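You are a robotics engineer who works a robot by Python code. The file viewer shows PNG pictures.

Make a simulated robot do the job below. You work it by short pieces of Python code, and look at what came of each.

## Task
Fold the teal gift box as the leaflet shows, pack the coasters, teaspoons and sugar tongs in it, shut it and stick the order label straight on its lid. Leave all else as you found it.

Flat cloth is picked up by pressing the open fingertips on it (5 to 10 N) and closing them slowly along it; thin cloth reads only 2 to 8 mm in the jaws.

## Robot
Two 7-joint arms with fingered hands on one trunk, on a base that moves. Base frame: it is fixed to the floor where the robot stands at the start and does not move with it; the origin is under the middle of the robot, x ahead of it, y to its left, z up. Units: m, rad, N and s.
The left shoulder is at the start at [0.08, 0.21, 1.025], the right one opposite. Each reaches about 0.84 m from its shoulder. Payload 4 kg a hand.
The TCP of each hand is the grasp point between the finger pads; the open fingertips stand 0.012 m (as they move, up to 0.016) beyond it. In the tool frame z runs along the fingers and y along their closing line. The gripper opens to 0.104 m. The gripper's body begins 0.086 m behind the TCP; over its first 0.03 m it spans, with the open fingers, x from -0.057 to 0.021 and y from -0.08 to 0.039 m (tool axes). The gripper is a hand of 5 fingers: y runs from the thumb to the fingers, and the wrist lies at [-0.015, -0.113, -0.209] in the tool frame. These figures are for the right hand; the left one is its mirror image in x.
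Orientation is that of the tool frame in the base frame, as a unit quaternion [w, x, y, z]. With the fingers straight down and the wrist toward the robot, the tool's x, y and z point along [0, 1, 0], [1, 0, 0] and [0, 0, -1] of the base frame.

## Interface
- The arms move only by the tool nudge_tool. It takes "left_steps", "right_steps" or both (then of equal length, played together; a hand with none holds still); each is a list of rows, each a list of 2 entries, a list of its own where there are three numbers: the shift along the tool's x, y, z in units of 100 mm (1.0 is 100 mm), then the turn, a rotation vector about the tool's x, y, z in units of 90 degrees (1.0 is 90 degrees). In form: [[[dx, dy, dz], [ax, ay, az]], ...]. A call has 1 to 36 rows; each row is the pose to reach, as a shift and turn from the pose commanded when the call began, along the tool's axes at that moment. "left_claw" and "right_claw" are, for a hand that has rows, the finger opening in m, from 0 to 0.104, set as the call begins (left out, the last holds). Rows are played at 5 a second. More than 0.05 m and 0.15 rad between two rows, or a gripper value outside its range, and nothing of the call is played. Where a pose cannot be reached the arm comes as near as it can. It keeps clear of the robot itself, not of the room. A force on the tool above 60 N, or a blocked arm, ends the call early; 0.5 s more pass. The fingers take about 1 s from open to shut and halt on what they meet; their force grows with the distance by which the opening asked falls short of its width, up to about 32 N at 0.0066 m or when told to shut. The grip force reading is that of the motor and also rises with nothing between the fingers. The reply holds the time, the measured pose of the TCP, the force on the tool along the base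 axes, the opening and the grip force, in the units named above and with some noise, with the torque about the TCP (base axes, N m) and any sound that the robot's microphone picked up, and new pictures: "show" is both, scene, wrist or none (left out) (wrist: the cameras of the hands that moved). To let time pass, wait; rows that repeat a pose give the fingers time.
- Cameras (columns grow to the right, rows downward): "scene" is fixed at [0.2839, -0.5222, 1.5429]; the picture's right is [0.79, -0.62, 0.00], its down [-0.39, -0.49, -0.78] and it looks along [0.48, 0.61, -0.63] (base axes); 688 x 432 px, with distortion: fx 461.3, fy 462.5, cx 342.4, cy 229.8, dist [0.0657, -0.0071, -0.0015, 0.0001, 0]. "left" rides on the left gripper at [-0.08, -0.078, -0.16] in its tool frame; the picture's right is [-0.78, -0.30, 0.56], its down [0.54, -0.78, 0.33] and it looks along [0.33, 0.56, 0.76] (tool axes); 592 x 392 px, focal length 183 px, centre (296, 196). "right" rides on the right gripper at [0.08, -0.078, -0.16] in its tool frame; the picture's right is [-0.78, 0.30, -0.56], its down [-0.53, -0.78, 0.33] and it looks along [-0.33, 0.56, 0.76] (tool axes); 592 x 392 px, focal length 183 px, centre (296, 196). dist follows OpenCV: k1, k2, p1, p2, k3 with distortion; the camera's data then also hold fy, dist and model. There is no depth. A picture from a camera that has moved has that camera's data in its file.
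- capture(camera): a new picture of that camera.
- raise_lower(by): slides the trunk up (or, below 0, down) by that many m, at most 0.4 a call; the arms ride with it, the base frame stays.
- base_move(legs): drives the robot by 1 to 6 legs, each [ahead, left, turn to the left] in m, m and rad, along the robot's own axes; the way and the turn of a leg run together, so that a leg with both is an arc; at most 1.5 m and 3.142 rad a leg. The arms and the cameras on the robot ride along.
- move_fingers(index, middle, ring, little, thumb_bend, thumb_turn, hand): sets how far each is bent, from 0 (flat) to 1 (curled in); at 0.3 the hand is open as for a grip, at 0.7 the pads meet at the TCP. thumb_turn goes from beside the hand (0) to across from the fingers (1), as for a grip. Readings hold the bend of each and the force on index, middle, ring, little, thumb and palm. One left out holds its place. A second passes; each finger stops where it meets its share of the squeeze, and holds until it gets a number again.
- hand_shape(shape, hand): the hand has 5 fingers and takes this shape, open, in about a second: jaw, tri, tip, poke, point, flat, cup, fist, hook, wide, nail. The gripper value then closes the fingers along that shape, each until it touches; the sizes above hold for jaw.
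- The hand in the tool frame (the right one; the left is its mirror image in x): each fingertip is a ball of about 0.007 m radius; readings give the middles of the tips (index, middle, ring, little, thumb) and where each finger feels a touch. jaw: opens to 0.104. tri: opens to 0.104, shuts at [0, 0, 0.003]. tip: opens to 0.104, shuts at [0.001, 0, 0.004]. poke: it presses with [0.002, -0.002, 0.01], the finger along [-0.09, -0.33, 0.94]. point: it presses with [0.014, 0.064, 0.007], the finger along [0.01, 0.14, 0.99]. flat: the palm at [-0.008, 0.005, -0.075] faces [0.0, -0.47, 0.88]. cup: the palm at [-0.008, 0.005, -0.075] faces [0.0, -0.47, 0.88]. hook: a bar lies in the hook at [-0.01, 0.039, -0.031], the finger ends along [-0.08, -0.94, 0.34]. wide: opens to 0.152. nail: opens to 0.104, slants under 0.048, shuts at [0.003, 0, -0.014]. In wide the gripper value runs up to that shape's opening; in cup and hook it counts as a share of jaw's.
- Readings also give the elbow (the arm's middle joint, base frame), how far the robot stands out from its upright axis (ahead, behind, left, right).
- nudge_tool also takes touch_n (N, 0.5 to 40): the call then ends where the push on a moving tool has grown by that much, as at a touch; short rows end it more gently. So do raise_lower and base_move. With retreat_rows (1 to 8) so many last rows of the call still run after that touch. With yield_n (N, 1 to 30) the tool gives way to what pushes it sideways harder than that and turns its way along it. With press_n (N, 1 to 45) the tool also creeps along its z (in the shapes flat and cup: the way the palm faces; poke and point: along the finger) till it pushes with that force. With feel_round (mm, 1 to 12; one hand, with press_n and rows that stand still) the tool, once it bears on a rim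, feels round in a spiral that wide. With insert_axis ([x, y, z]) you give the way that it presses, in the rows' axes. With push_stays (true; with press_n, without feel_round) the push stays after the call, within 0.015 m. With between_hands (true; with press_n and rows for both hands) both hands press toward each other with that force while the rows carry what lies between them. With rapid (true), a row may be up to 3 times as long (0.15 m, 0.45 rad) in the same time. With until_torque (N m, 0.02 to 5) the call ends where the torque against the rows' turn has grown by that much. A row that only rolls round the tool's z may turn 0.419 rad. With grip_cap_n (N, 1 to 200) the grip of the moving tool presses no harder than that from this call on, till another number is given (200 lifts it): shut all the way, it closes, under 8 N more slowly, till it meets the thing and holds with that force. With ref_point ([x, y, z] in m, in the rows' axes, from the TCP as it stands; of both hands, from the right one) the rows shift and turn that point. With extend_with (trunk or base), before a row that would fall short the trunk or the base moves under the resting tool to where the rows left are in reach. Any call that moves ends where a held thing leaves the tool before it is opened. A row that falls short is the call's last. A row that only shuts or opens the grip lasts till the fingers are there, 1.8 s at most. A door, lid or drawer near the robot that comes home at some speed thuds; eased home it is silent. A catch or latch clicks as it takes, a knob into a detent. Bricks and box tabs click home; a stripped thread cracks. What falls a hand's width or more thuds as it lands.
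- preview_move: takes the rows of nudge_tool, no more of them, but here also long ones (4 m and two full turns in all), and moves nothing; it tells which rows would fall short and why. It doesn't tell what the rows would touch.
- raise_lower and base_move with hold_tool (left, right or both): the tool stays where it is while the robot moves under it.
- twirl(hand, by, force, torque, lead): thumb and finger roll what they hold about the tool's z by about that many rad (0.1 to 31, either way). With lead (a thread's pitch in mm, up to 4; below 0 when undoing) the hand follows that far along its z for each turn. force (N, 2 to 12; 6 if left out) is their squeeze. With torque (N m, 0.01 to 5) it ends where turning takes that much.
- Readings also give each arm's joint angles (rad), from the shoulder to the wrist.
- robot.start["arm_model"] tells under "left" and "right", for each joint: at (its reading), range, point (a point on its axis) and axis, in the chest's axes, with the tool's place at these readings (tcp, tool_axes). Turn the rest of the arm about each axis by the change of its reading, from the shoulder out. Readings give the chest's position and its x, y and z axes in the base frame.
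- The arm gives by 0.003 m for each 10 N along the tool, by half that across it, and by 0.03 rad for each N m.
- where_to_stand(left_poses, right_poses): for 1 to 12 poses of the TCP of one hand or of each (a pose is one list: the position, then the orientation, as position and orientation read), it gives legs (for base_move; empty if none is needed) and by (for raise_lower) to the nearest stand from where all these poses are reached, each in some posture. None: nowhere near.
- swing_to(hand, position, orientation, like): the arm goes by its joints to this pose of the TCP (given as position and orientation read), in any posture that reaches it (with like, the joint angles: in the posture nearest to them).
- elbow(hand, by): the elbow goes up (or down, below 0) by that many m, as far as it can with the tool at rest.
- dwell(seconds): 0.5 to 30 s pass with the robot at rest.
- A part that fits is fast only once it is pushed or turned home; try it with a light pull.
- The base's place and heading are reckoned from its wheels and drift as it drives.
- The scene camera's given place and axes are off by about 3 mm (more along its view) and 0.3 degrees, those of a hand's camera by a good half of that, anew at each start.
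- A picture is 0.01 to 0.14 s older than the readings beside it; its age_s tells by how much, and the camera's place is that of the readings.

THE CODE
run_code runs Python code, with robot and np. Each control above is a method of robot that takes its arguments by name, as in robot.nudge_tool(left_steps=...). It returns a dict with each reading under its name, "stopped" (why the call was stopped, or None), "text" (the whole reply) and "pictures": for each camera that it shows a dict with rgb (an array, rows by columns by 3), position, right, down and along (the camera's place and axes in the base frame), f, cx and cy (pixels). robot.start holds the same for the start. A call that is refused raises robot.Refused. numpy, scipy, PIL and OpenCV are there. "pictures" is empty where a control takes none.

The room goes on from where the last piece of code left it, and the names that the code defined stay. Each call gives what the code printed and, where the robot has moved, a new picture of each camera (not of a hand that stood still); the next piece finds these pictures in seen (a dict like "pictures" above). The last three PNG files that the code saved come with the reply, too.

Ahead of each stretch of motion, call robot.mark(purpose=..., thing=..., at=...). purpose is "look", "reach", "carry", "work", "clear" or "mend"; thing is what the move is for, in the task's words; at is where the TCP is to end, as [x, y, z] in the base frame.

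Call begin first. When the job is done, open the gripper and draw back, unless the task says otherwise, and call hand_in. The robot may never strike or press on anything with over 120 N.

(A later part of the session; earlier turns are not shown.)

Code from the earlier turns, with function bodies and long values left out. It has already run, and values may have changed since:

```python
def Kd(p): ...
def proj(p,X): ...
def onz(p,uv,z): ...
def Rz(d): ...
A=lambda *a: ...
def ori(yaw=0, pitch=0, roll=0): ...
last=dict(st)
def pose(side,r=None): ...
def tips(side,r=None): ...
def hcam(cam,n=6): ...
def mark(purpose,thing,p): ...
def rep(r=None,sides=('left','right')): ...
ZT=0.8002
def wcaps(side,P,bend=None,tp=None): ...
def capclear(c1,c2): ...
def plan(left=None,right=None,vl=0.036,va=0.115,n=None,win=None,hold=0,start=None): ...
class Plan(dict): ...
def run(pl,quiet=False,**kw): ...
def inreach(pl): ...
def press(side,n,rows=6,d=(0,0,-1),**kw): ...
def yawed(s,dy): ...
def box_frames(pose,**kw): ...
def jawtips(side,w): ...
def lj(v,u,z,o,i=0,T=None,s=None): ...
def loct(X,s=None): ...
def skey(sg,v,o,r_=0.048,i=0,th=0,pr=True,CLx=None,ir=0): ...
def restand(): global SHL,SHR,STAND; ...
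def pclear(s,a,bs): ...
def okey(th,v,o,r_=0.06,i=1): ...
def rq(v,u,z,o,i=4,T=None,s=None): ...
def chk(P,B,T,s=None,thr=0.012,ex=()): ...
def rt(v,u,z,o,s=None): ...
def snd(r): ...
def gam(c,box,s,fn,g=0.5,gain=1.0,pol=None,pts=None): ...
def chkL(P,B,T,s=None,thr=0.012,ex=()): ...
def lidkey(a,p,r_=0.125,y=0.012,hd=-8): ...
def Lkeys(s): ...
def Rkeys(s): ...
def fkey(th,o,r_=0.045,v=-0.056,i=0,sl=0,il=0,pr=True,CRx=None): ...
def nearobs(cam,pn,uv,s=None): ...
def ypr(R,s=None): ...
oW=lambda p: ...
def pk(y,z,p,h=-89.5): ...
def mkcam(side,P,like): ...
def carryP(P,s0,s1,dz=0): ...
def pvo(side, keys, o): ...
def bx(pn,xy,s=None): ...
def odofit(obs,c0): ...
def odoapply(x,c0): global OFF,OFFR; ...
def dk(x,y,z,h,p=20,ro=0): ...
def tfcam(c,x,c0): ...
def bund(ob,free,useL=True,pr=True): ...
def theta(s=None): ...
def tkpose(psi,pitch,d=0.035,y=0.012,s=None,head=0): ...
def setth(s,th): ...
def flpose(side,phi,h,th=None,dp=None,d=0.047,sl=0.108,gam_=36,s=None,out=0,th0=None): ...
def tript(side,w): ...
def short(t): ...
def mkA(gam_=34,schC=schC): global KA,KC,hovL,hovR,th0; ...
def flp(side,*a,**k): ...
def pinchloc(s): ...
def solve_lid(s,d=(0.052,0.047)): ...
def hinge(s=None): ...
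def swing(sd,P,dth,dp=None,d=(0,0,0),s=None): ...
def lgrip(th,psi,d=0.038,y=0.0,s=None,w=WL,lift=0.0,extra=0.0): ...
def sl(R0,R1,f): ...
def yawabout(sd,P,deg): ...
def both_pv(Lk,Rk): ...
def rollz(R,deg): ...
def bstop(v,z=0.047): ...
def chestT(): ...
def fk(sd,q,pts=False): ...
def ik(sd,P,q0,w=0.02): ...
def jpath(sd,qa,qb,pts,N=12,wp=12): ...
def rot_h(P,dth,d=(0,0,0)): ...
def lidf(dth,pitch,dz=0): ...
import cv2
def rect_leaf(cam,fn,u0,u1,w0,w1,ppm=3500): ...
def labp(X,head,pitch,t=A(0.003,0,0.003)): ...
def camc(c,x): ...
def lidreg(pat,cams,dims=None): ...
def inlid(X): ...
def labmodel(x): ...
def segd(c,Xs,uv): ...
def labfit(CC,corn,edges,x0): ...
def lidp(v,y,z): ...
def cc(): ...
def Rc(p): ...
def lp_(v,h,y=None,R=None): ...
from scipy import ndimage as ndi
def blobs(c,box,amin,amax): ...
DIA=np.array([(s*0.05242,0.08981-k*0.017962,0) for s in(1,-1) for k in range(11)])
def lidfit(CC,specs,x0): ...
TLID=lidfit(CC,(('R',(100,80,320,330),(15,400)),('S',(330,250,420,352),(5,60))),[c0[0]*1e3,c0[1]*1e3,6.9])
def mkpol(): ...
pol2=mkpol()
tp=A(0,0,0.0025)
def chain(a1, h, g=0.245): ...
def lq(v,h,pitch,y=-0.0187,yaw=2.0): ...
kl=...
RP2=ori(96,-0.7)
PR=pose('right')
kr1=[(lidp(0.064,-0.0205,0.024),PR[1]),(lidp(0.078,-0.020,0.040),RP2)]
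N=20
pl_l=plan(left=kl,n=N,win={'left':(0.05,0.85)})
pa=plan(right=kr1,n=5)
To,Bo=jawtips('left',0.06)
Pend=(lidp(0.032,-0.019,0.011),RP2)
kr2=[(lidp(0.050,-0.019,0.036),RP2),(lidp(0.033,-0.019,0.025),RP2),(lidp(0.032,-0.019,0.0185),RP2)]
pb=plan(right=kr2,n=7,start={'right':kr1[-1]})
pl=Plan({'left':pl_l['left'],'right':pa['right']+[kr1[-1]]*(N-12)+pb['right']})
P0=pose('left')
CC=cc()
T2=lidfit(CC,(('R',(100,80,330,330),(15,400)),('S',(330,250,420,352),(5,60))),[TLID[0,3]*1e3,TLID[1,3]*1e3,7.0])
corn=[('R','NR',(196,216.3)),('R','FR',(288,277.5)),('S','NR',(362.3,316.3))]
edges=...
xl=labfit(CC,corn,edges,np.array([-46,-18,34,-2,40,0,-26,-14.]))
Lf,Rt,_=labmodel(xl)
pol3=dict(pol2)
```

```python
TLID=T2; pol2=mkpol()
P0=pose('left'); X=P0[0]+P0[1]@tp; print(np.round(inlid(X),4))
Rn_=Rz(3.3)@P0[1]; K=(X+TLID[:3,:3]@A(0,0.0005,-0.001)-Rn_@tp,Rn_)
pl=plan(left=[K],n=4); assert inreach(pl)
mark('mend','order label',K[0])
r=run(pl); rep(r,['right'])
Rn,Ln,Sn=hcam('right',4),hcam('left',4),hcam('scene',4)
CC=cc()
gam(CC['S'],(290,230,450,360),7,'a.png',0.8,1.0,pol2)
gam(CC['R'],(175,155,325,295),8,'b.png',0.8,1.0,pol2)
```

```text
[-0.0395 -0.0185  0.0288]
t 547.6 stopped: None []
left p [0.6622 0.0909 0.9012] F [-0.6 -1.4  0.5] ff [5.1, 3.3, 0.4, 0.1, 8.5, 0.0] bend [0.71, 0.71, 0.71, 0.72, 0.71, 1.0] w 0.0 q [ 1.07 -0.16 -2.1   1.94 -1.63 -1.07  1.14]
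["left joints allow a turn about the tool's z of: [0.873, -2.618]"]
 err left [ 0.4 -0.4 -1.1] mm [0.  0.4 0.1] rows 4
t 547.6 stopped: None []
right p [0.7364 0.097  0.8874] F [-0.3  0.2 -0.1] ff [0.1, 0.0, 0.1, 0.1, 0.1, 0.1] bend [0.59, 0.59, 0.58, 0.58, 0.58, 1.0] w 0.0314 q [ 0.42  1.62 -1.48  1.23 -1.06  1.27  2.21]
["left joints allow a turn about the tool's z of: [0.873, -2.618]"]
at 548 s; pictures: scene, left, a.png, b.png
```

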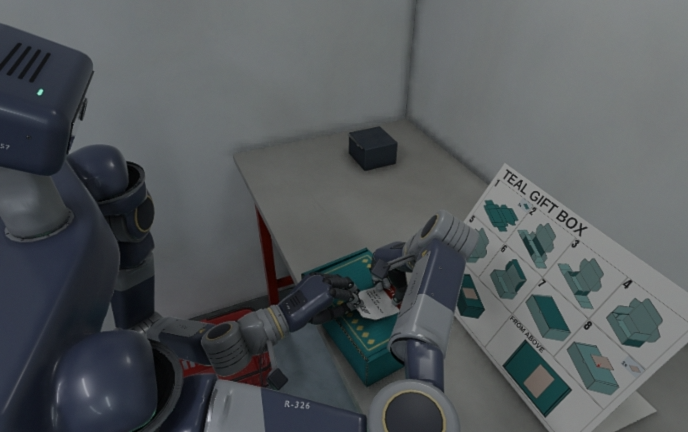

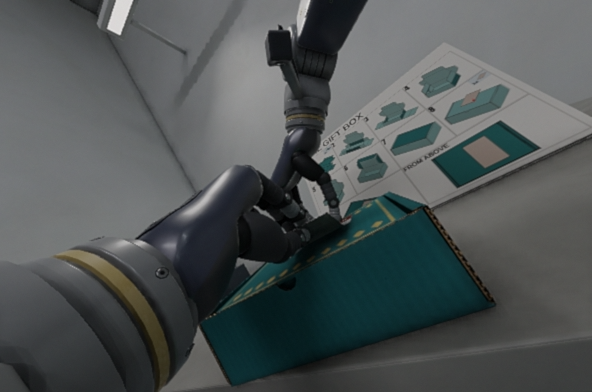

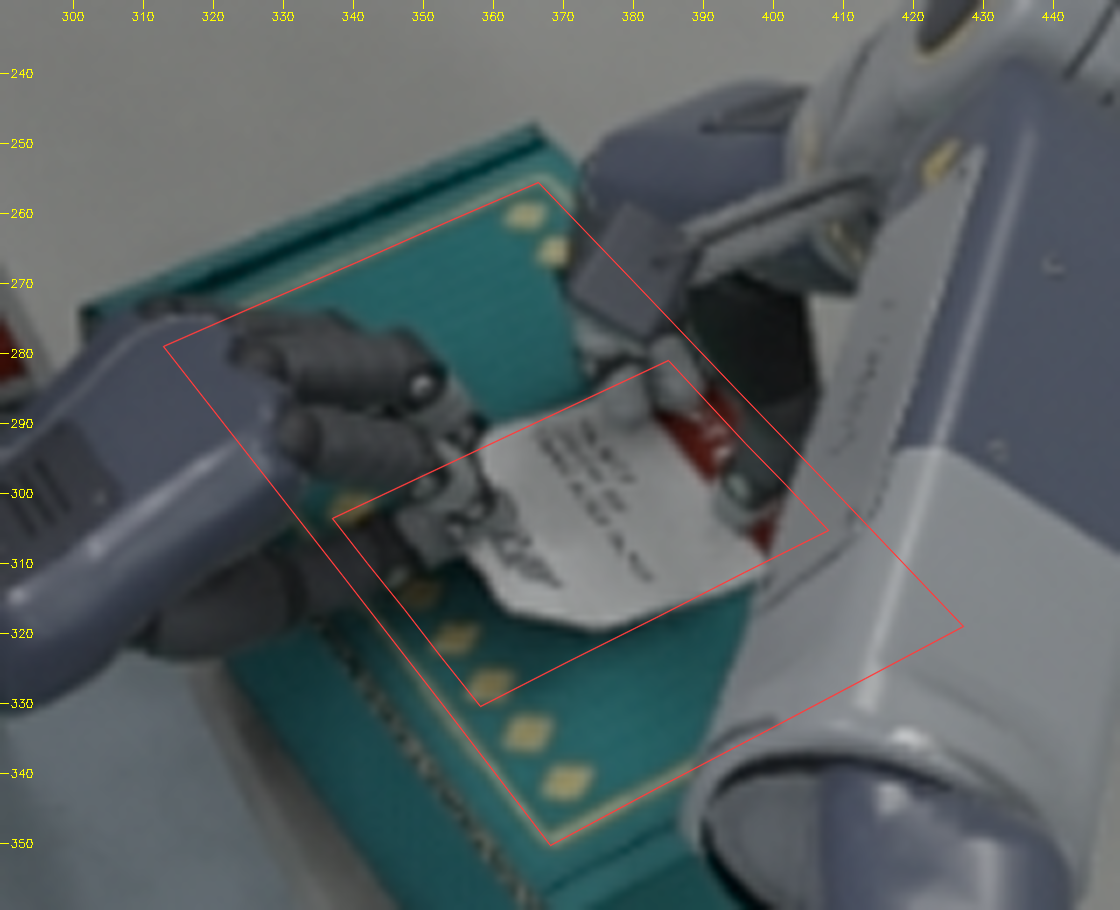

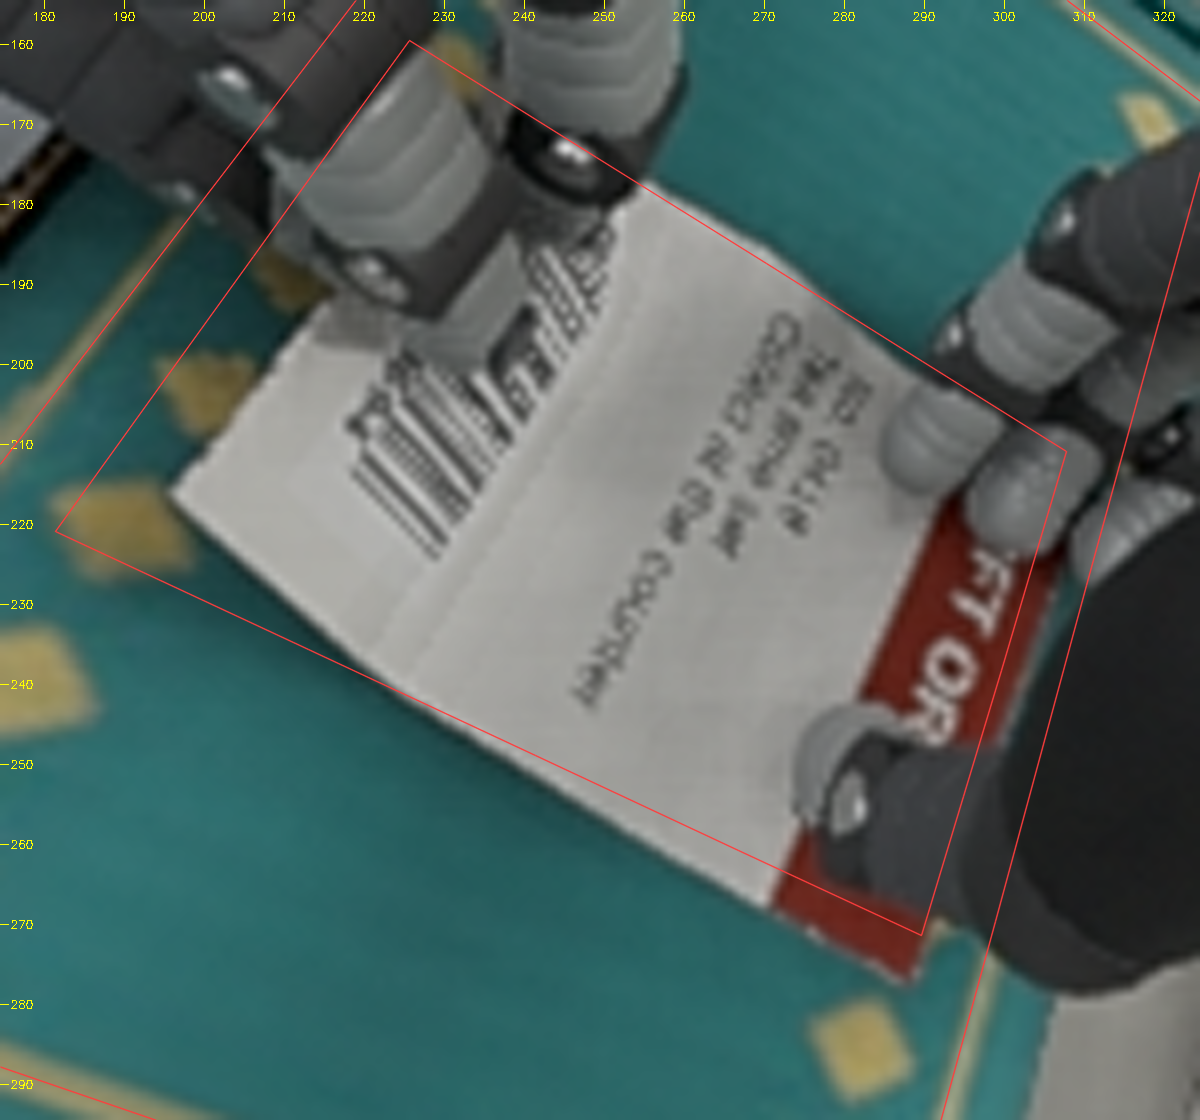

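```python
P0=pose('left'); X=P0[0]+P0[1]@tp; print(np.round(inlid(X),4))
K=(P0[0]+TLID[:3,:3]@A(0,-0.0042,0),P0[1])
pl=plan(left=[K],n=4); assert inreach(pl)
mark('mend','order label',K[0])
r=run(pl); rep(r,['right'])
P0=pose('left'); print(np.round(inlid(P0[0]+P0[1]@tp),4))
Rn,Ln,Sn=hcam('right',4),hcam('left',4),hcam('scene',4)
CC=cc()
T2=lidfit(CC,(('R',(100,80,330,330),(15,400)),('S',(330,250,420,352),(5,60))),[TLID[0,3]*1e3,TLID[1,3]*1e3,7.0])
gam(CC['S'],(290,230,450,360),7,'a.png',0.8,1.0,pol2)
gam(CC['R'],(175,155,325,295),8,'b.png',0.8,1.0,pol2)
```

```text
[-0.0391 -0.0184  0.0266]
t 548.6 stopped: None []
left p [0.6616 0.0878 0.9017] F [0.3 1.1 0.8] ff [5.8, 3.2, 0.9, 0.0, 8.7, 0.0] bend [0.71, 0.71, 0.72, 0.72, 0.7, 1.0] w 0.0 q [ 1.08 -0.18 -2.1   1.92 -1.65 -1.06  1.14]
["left joints allow a turn about the tool's z of: [0.873, -2.618]"]
 err left [-1.   1.1  0.5] mm [ 0.  -0.1  0.2] rows 4
t 548.6 stopped: None []
right p [0.7363 0.0974 0.8874] F [-0.  -0.2 -0.2] ff [0.0, 0.0, 0.0, 0.0, 0.1, 0.1] bend [0.59, 0.59, 0.58, 0.58, 0.58, 1.0] w 0.0314 q [ 0.42  1.62 -1.48  1.23 -1.06  1.27  2.21]
["left joints allow a turn about the tool's z of: [0.873, -2.618]"]
[-0.04   -0.0214  0.0272]
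all [702.4 113.5   7.3] 16 rms 0.5
R [702.4 113.4   7.3] 9
S [702.7 114.5   7.6] 7
at 549 s; pictures: scene, a.png, b.png
```

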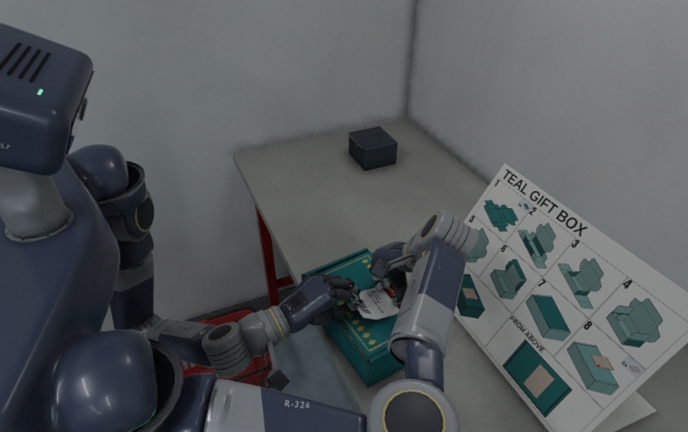

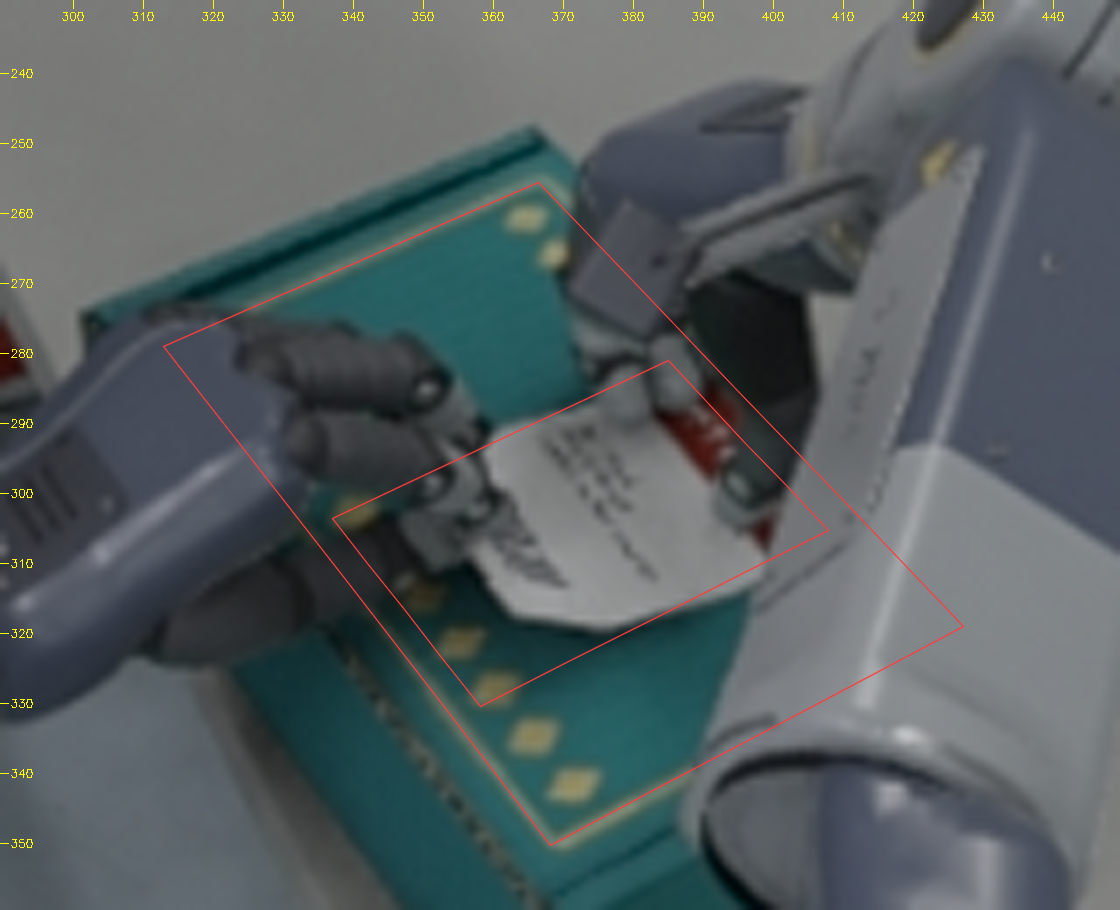

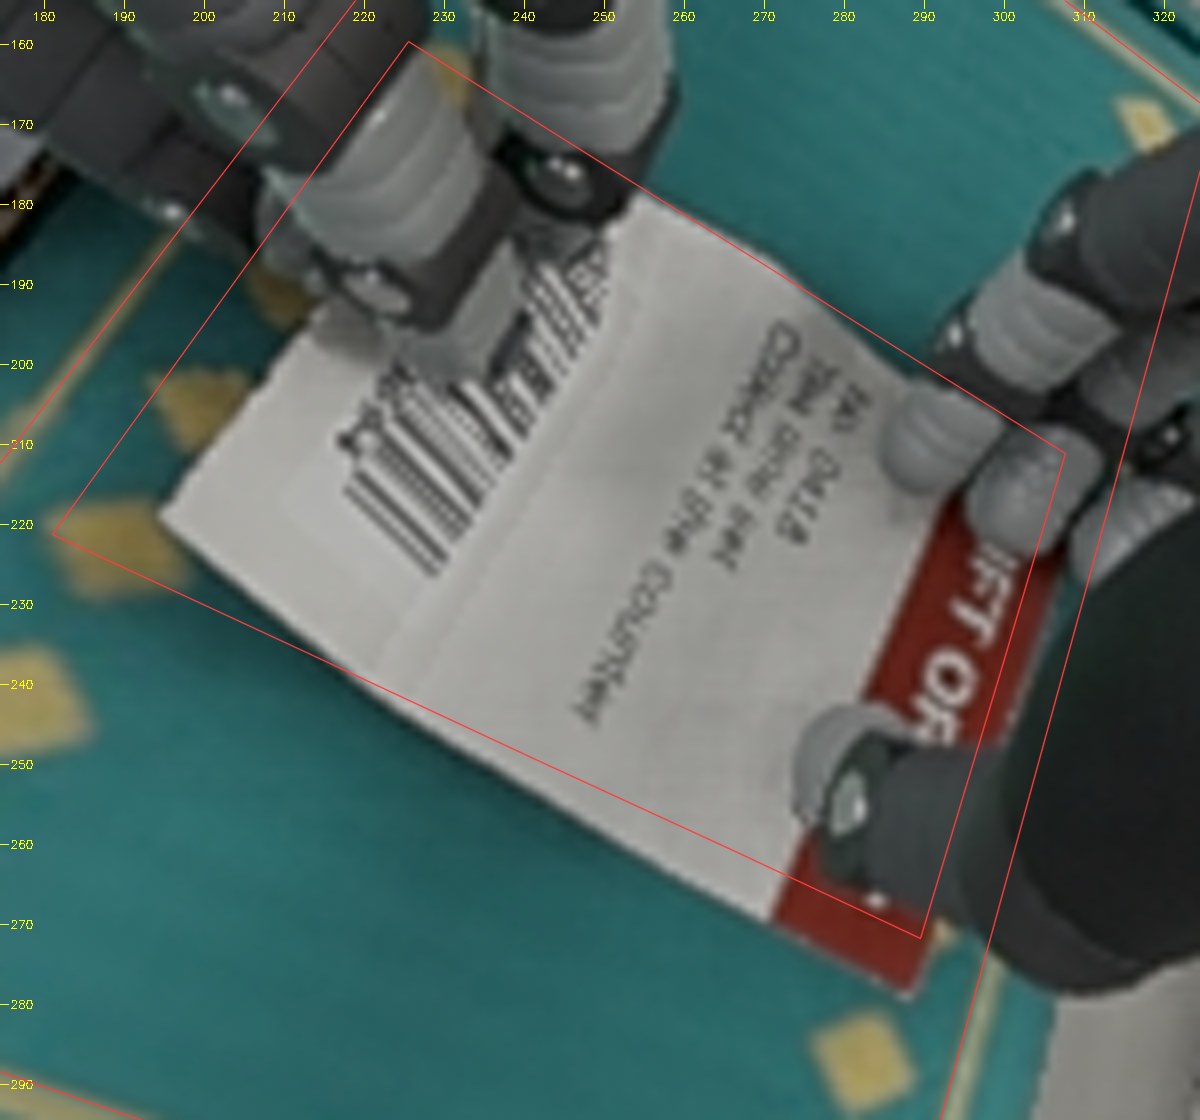

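```python
TLID=T2; pol2=mkpol()
Rn=hcam('right',12); CC=cc()
TR=lidfit(CC,(('R',(100,80,330,330),(15,400)),),[TLID[0,3]*1e3,TLID[1,3]*1e3,7.3])
def rect(c,T,vr=(-0.085,0.085),yr=(-0.115,0.115),ppm=5000,z=0.0003):
    v=np.arange(vr[1],vr[0],-1/ppm); y=np.arange(yr[1],yr[0],-1/ppm); V,Y=np.meshgrid(v,y,indexing='ij')
    X=np.stack([V,Y,np.full_like(V,z)],-1).reshape(-1,3)@T[:3,:3].T+T[:3,3]; uv=proj(c,X).reshape(V.shape+(2,)).astype(np.float32)
    return cv2.remap(np.asarray(c['rgb'],np.float32),uv[...,0],uv[...,1],cv2.INTER_CUBIC),v,y
im,vv,yy=rect(CC['R'],TR)
from PIL import Image,ImageDraw
I=Image.fromarray(np.clip(im*1.3,0,255).astype(np.uint8)); D=ImageDraw.Draw(I)
px=lambda v,y:((0.115-y)*5000,(0.085-v)*5000)
D.line([px(0.0555,0.0188),px(0.0555,-0.0568),px(-0.0575,-0.0568),px(-0.0575,0.0188),px(0.0555,0.0188)],fill=(255,255,0))
for d in DIA: x,y=px(d[0],d[1]); D.ellipse([x-2,y-2,x+2,y+2],fill=(255,0,0))
I.save('a.png')
g=im[...,1]; rr=im[...,0]
def edge_along_v(y0,v0,v1,ch):
    j=np.argmin(abs(yy-y0)); m=(vv>=v0)&(vv<=v1); p=ndi.gaussian_filter1d(ch[m,j-2:j+3].mean(1),2); d=np.abs(np.gradient(p)); w=np.clip(d-0.5*d.max(),0,None); return (w*vv[m]).sum()/w.sum()
def edge_along_y(v0,y0,y1,ch):
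    i=np.argmin(abs(vv-v0)); m=(yy>=y0)&(yy<=y1); p=ndi.gaussian_filter1d(ch[i-2:i+3][:,m].mean(0),2); d=np.abs(np.gradient(p)); w=np.clip(d-0.5*d.max(),0,None); return (w*yy[m]).sum()/w.sum()
ys=np.r_[np.arange(-0.059,-0.052,0.001),np.arange(-0.030,-0.008,0.002)]
e=np.array([edge_along_v(y,0.029,0.040,g) for y in ys]); print(np.round(e*1e3,1)); print('header yaw',-np.degrees(np.arctan(np.polyfit(ys,e,1)[0])))
vs=np.arange(0.016,0.053,0.003); e=np.array([edge_along_y(v,-0.066,-0.056,rr) for v in vs]); print(np.round(e*1e3,1)); print('right edge yaw',np.degrees(np.arctan(np.polyfit(vs,e,1)[0])))
```

```text
all [702.4 113.4   7.3] 9 rms 0.57
R [702.4 113.4   7.3] 9
[33.4 33.4 33.5 33.6 33.6 33.7 33.6 35.1 35.2 35.3 35.5 35.6 35.8 35.9 36.  36.2 36.4 36.4]
header yaw -3.558847030865338
[-60.7 -61.1 -61.2 -61.4 -61.5 -61.6 -61.9 -62.5 -62.7 -62.9 -63.  -63.3 -63.8]
right edge yaw -4.671822184918545
at 549 s; pictures: a.png
```

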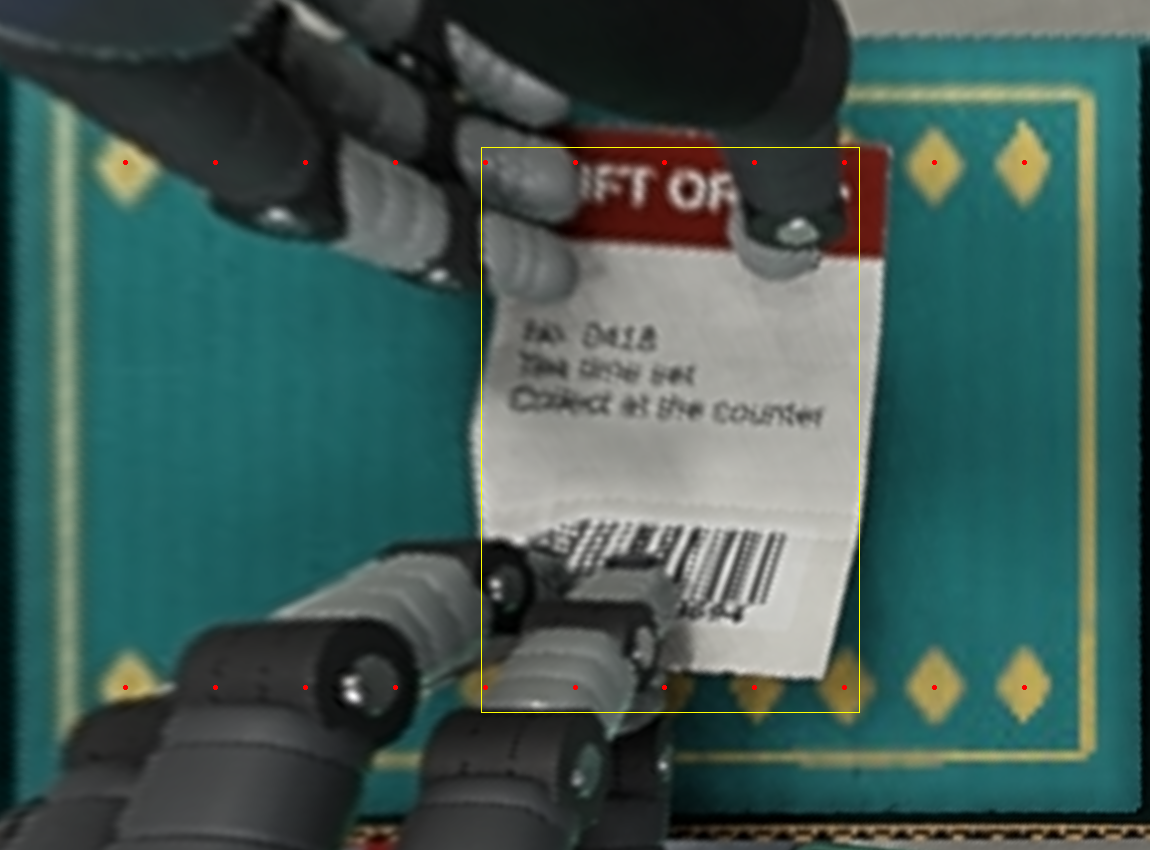

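```python
PR=pose('right'); print(np.round(inlid(PR[0]),4))
k=[(lidp(0.033,-0.0215,0.021),PR[1]),(lidp(0.034,-0.023,0.024),PR[1]),(lidp(0.035,-0.024,0.024),PR[1]),(lidp(0.035,-0.024,0.022),PR[1]),(lidp(0.035,-0.024,0.018),PR[1])]
pl=Plan({'right':k}); pl.start={'right':PR}
To,Bo=jawtips('right',0.09); print(capclear(wcaps('left',pose('left')),wcaps('right',k[-1],Bo,To.tolist())))
assert inreach(pl)
mark('mend','teal gift box',lidp(0.035,-0.024,0.012))
r=run(pl,right_claw=0.09)
print('R tips',np.round([inlid(t) for t in tips('right')],4))
r=press('right',8,rows=6)
print('R tips',np.round([inlid(t) for t in tips('right')],4))
Rn,Ln,Sn=hcam('right',8),hcam('left',4),hcam('scene',4)
CC=cc()
def topview(fn='a.png',cam='R',box=(60,60,360,350),amin=15):
    TR=lidfit(CC,((cam,box,(amin,500)),),[TLID[0,3]*1e3,TLID[1,3]*1e3,np.degrees(np.arctan2(TLID[1,0],TLID[0,0]))])
    global im,vv,yy
    im,vv,yy=rect(CC[cam],TR)
    I=Image.fromarray(np.clip(im*1.3,0,255).astype(np.uint8)); D=ImageDraw.Draw(I)
    D.line([px(0.0555,0.0188),px(0.0555,-0.0568),px(-0.0575,-0.0568),px(-0.0575,0.0188),px(0.0555,0.0188)],fill=(255,255,0))
    for d in DIA: x,y=px(d[0],d[1]); D.ellipse([x-2,y-2,x+2,y+2],fill=(255,0,0))
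    I.save(fn); return TR
TR=topview()
```

```text
[ 0.0319 -0.0203  0.0122]
(np.float64(0.059), 'f1/f0')
t 549.8 stopped: None []
right p [0.7401 0.0922 0.8941] F [-0.7 -0.1  0. ] ff [0.0, 0.0, 0.1, 0.1, 0.1, 0.0] bend [0.36, 0.36, 0.35, 0.37, 0.36, 0.98] w 0.0898 q [ 0.42  1.63 -1.48  1.21 -1.04  1.28  2.2 ]
["right joints allow a turn about the tool's z of: [0.524, -1.047]"]
 err right [ 0.4 -1.9  0.8] mm [0. 0. 0.] rows 5
R tips [[ 0.03    0.0261  0.0147]
 [ 0.0474  0.0256  0.0136]
 [ 0.0634  0.0266  0.0173]
 [ 0.0795  0.0251  0.034 ]
 [ 0.0334 -0.0787  0.0162]]
t 551.3 stopped: None []
right p [0.7392 0.0947 0.8865] F [-1.2 -2.   6.9] ff [0.1, 7.6, 0.1, 0.0, 0.0, 0.0] bend [0.36, 0.36, 0.35, 0.37, 0.36, 0.98] w 0.0888 q [ 0.43  1.61 -1.48  1.22 -1.05  1.26  2.18]
["right joints allow a turn about the tool's z of: [0.524, -1.047]"]
 err right [-0.9  2.6 -7.6] mm [ 0.8 -0.3  0.1] rows 6
R tips [[ 0.0292  0.0288  0.0077]
 [ 0.0467  0.0276  0.0073]
 [ 0.0626  0.0294  0.0106]
 [ 0.0785  0.0277  0.0274]
 [ 0.0327 -0.076   0.0079]]
all [701.5 112.2   7.9] 8 rms 0.63
R [701.5 112.2   7.9] 8
at 551 s; pictures: scene, right, a.png
```

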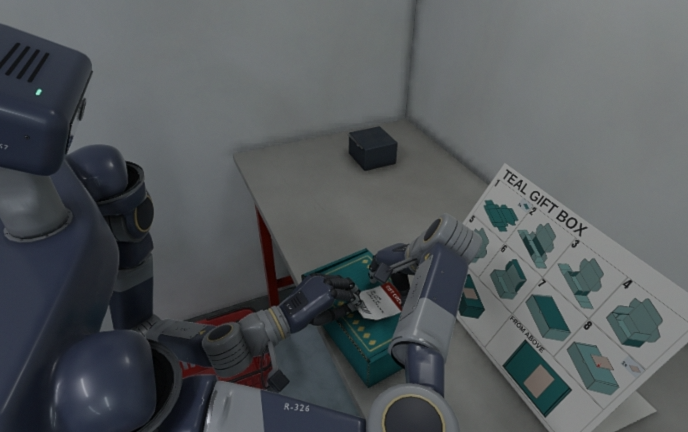

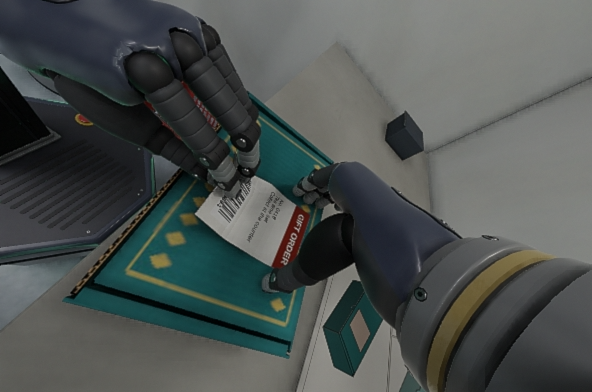

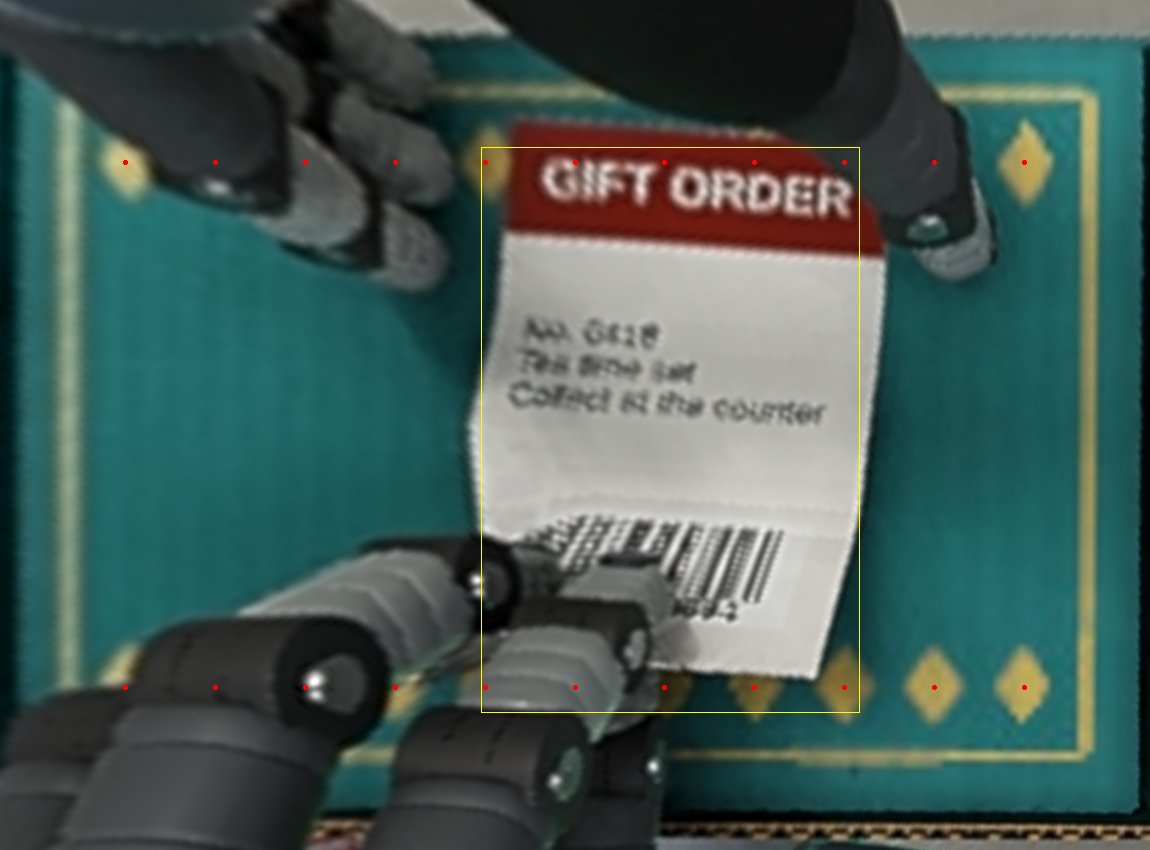

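```python
TLID=TR; pol2=mkpol()
P0=pose('left'); print(np.round(inlid(P0[0]+P0[1]@tp),4))
K=(P0[0]+TLID[:3,:3]@A(0,-0.0052,0),P0[1])
pl=plan(left=[K],n=5,hold=2); assert inreach(pl)
mark('mend','order label',K[0])
r=run(pl,touch_n=5); rep(r,['right']); print([l for l in r['text'].split('\n') if 'mean' in l or 'moment' in l])
P0=pose('left'); print(np.round(inlid(P0[0]+P0[1]@tp),4))
Rn,Ln,Sn=hcam('right',8),hcam('left',4),hcam('scene',4)
CC=cc(); TR=topview()
def skew():
    g=im[...,1]; ys=np.arange(-0.052,0.008,0.004); e=np.array([edge_along_v(y,0.027,0.0415,g) for y in ys]); print(np.round(e*1e3,1)); print('header yaw %.1f'%-np.degrees(np.arctan(np.polyfit(ys,e,1)[0])))
skew()
```

```text
[-0.0393 -0.0192  0.0283]
t 553.1 stopped: None []
left p [0.6629 0.0814 0.9013] F [-0.7 -0.3 -0.2] ff [5.1, 2.9, 0.1, 0.1, 8.9, 0.0] bend [0.71, 0.71, 0.72, 0.72, 0.71, 1.0] w 0.0 q [ 1.09 -0.22 -2.1   1.91 -1.67 -1.04  1.14]
["left joints allow a turn about the tool's z of: [0.873, -2.618]"]
 err left [-0.1 -1.  -1.6] mm [-0.   0.  -0.1] rows 7
t 553.1 stopped: None []
right p [0.7389 0.0932 0.8863] F [-1.5 -2.6  9.2] ff [0.1, 8.1, 0.0, 0.0, 0.1, 0.1] bend [0.36, 0.35, 0.35, 0.37, 0.36, 0.98] w 0.0897 q [ 0.44  1.61 -1.48  1.22 -1.05  1.26  2.18]
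["left joints allow a turn about the tool's z of: [0.873, -2.618]"]
['left_mean force: [-0.05, 0.09, 0.07]', 'left_moment: [-0.01, -0.05, -0.03]', 'right_mean force: [-1.19, -1.83, 8.34]', 'right_moment: [0.39, -0.12, 0.07]']
[-0.0396 -0.0253  0.0268]
all [701.1 112.2   7.7] 9 rms 0.69
R [701.1 112.2   7.7] 9
[34.8 34.8 35.  35.1 35.2 35.4 35.6 35.7 35.8 35.9 36.1 36.2 36.3 36.4 36.5]
header yaw -1.9
at 553 s; pictures: scene, left, a.png
```

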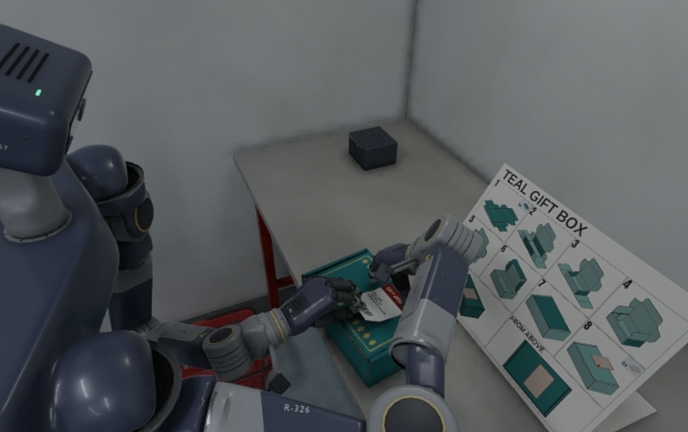

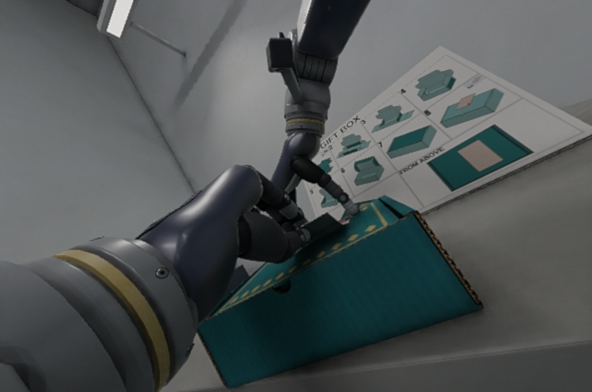

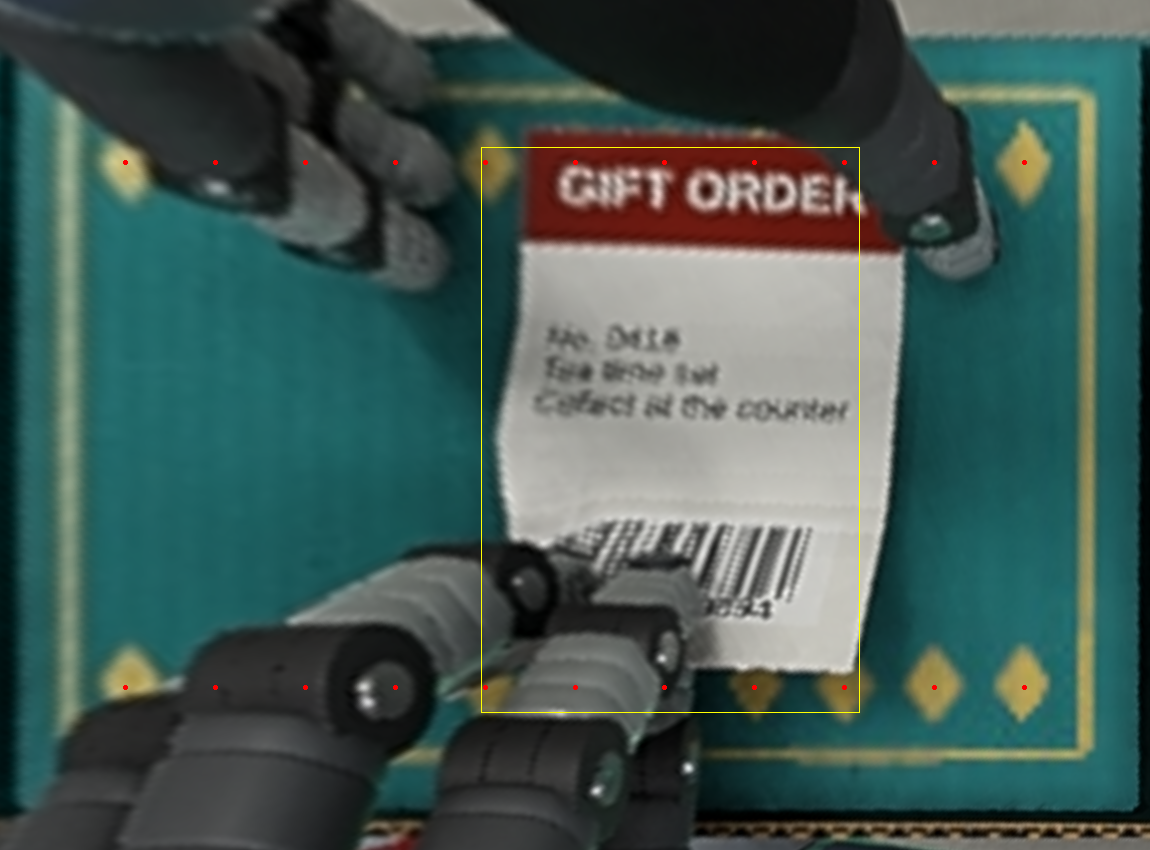

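```python
TLID=TR; pol2=mkpol()
P0=pose('left'); X=P0[0]+P0[1]@tp; print(np.round(inlid(X),4), ypr(P0[1]))
Rn_=Rz(2.6)@P0[1]; K=(X+TLID[:3,:3]@A(-0.0012,0.0058,0.0005)-Rn_@tp,Rn_)
pl=plan(left=[K],n=5); assert inreach(pl)
mark('mend','order label',K[0])
r=run(pl,touch_n=5); rep(r,['right'])
P0=pose('left'); print(np.round(inlid(P0[0]+P0[1]@tp),4))
Rn,Ln,Sn=hcam('right',8),hcam('left',4),hcam('scene',4)
CC=cc(); TR=topview(); skew()
```

```text
[-0.0391 -0.0255  0.0267] [ 2.1 60.5 -0.2]
t 554.6 stopped: None []
left p [0.6607 0.0857 0.9015] F [-0.1 -2.   0.6] ff [5.2, 3.2, 0.3, 0.1, 8.7, 0.0] bend [0.71, 0.71, 0.72, 0.72, 0.71, 1.0] w 0.0 q [ 1.09 -0.24 -2.1   1.89 -1.71 -1.07  1.15]
["left joints allow a turn about the tool's z of: [0.873, -2.443]"]
 err left [-0.3 -1.2 -0.3] mm [ 0.2  0.1 -0.3] rows 5
t 554.6 stopped: None []
right p [0.7397 0.0928 0.8863] F [ 0.9 -0.3 10. ] ff [0.0, 8.3, 0.1, 0.0, 0.1, 0.0] bend [0.36, 0.33, 0.35, 0.37, 0.36, 0.98] w 0.0909 q [ 0.43  1.61 -1.48  1.22 -1.05  1.26  2.18]
["left joints allow a turn about the tool's z of: [0.873, -2.443]"]
[-0.0408 -0.0208  0.027 ]
all [702.4 116.2   7.1] 9 rms 0.81
R [702.4 116.2   7.1] 9
[35.1 35.2 35.4 35.5 35.6 35.8 35.9 36.1 36.1 36.3 36.5 36.6 36.7 36.8 36.9]
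header yaw -1.9
at 555 s; pictures: scene, left, a.png
```

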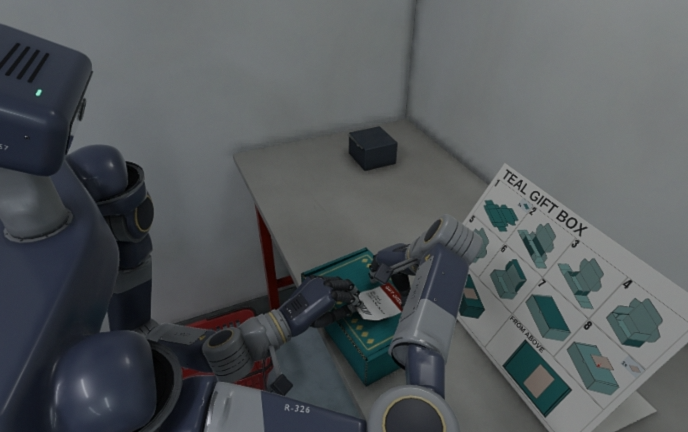

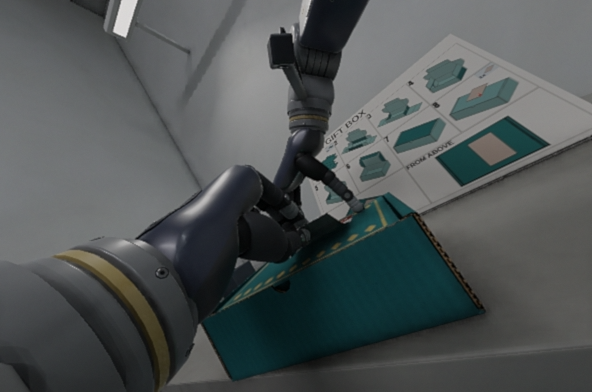

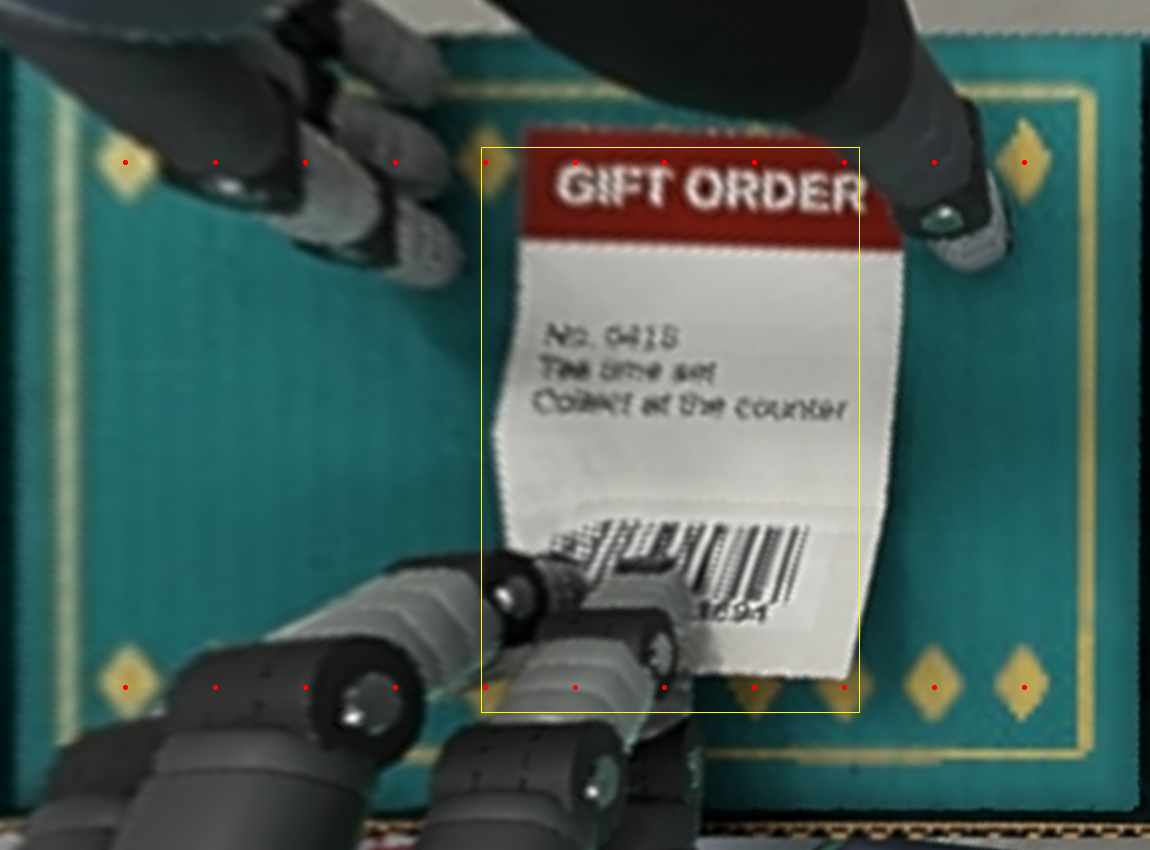

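```python
TLID=TR; pol2=mkpol()
Ln=hcam('left',12)
gam(Ln,(425,100,570,200),8,'b.png',0.7,1.0,None)
gam(Sn,(495,330,585,425),11,'c.png',0.8,1.0,None)
```

```text
at 555 s; pictures: b.png, c.png
```

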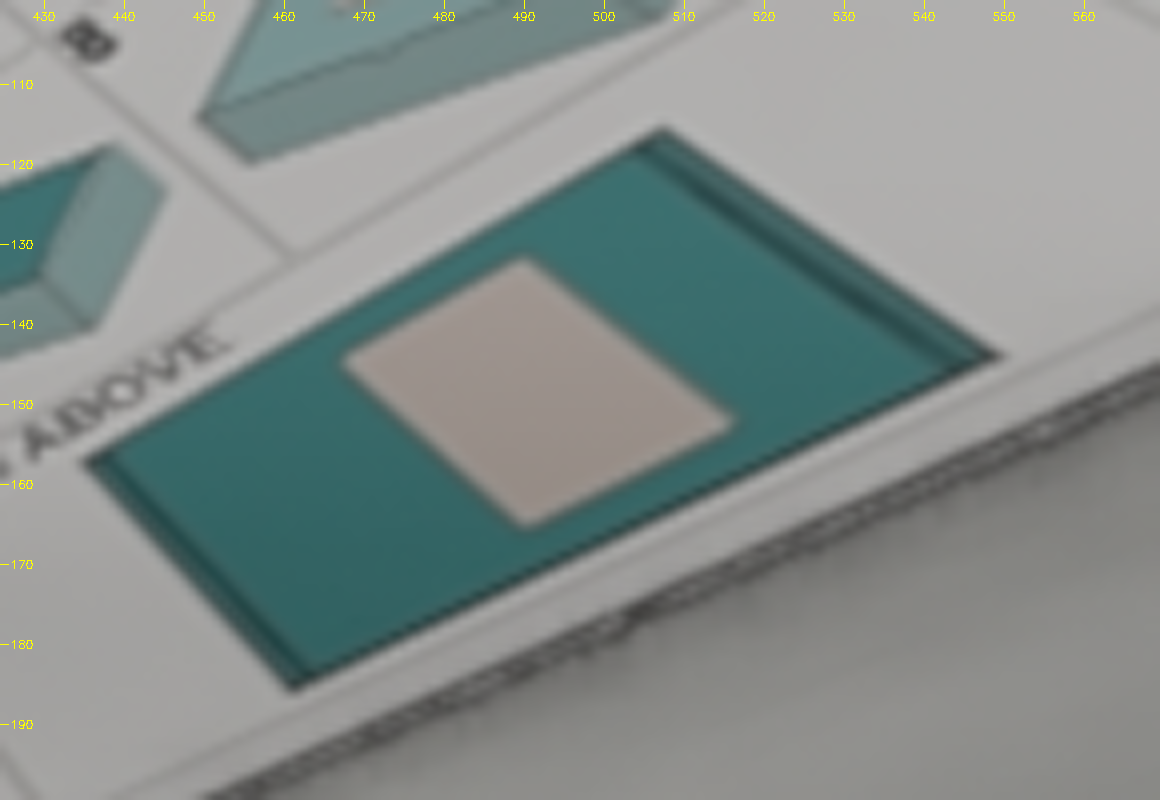

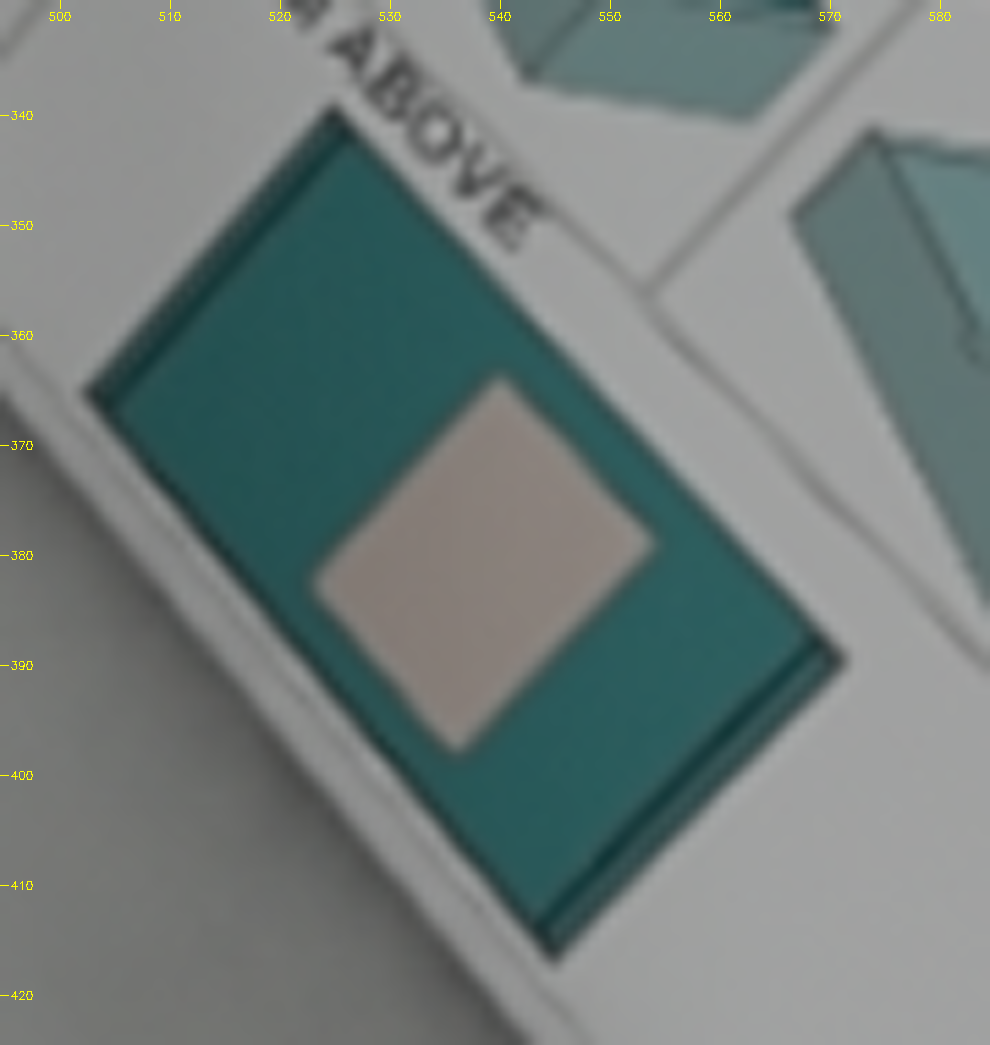

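```python
def und(c,uv):
    K,d=Kd(c); return cv2.undistortPoints(np.array(uv,np.float64).reshape(-1,1,2),K,d).reshape(-1,2)
for nm,c,box,lab in (('L',Ln,[(434.5,157.2),(507.3,115),(550,144),(461,186.2)],[(466.8,144.6),(490,131.3),(517,152.4),(490.3,165.9)]),
                     ('S',Sn,[(524.8,338.6),(571.8,389.5),(545,417.5),(501.8,365.2)],[(540,363),(554.4,379),(536,398.4),(522.6,382.5)])):
    Hm=cv2.getPerspectiveTransform(np.float32(und(c,box)),np.float32([(1,1),(1,-1),(-1,-1),(-1,1)]))
    q=cv2.perspectiveTransform(np.float32(und(c,lab))[None],Hm)[0]; print(nm,np.round(q,3).tolist(),'centre',np.round(q.mean(0),3),'size',np.round([(q[0,0]+q[1,0]-q[2,0]-q[3,0])/4,(q[0,1]+q[3,1]-q[1,1]-q[2,1])/4],3))
# real box rim
for uv in ((301.5,273.8),(366,246.8),(368,357)):
    print(np.round(inlid(onz(CC['S'],A(*uv),ZT+0.077)[0]),4))
im,vv,yy=rect(CC['R'],TLID,(-0.1,0.1),(-0.14,0.14),4000); Image.fromarray(np.clip(im*1.3,0,255).astype(np.uint8)).save('a.png')
```

```text
L [[0.7160000205039978, 0.14399999380111694], [0.7239999771118164, -0.46700000762939453], [-0.7229999899864197, -0.46700000762939453], [-0.7409999966621399, 0.14499999582767487]] centre [-0.006 -0.161] size [0.726 0.306]
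S [[0.7120000123977661, 0.1459999978542328], [0.7070000171661377, -0.46799999475479126], [-0.7129999995231628, -0.46000000834465027], [-0.7149999737739563, 0.14300000667572021]] centre [-0.002 -0.16 ] size [0.712 0.304]
[-0.0818  0.1216  0.005 ]
[0.0787 0.1244 0.0007]
[-0.0762 -0.1181  0.0049]
at 555 s; pictures: a.png
```

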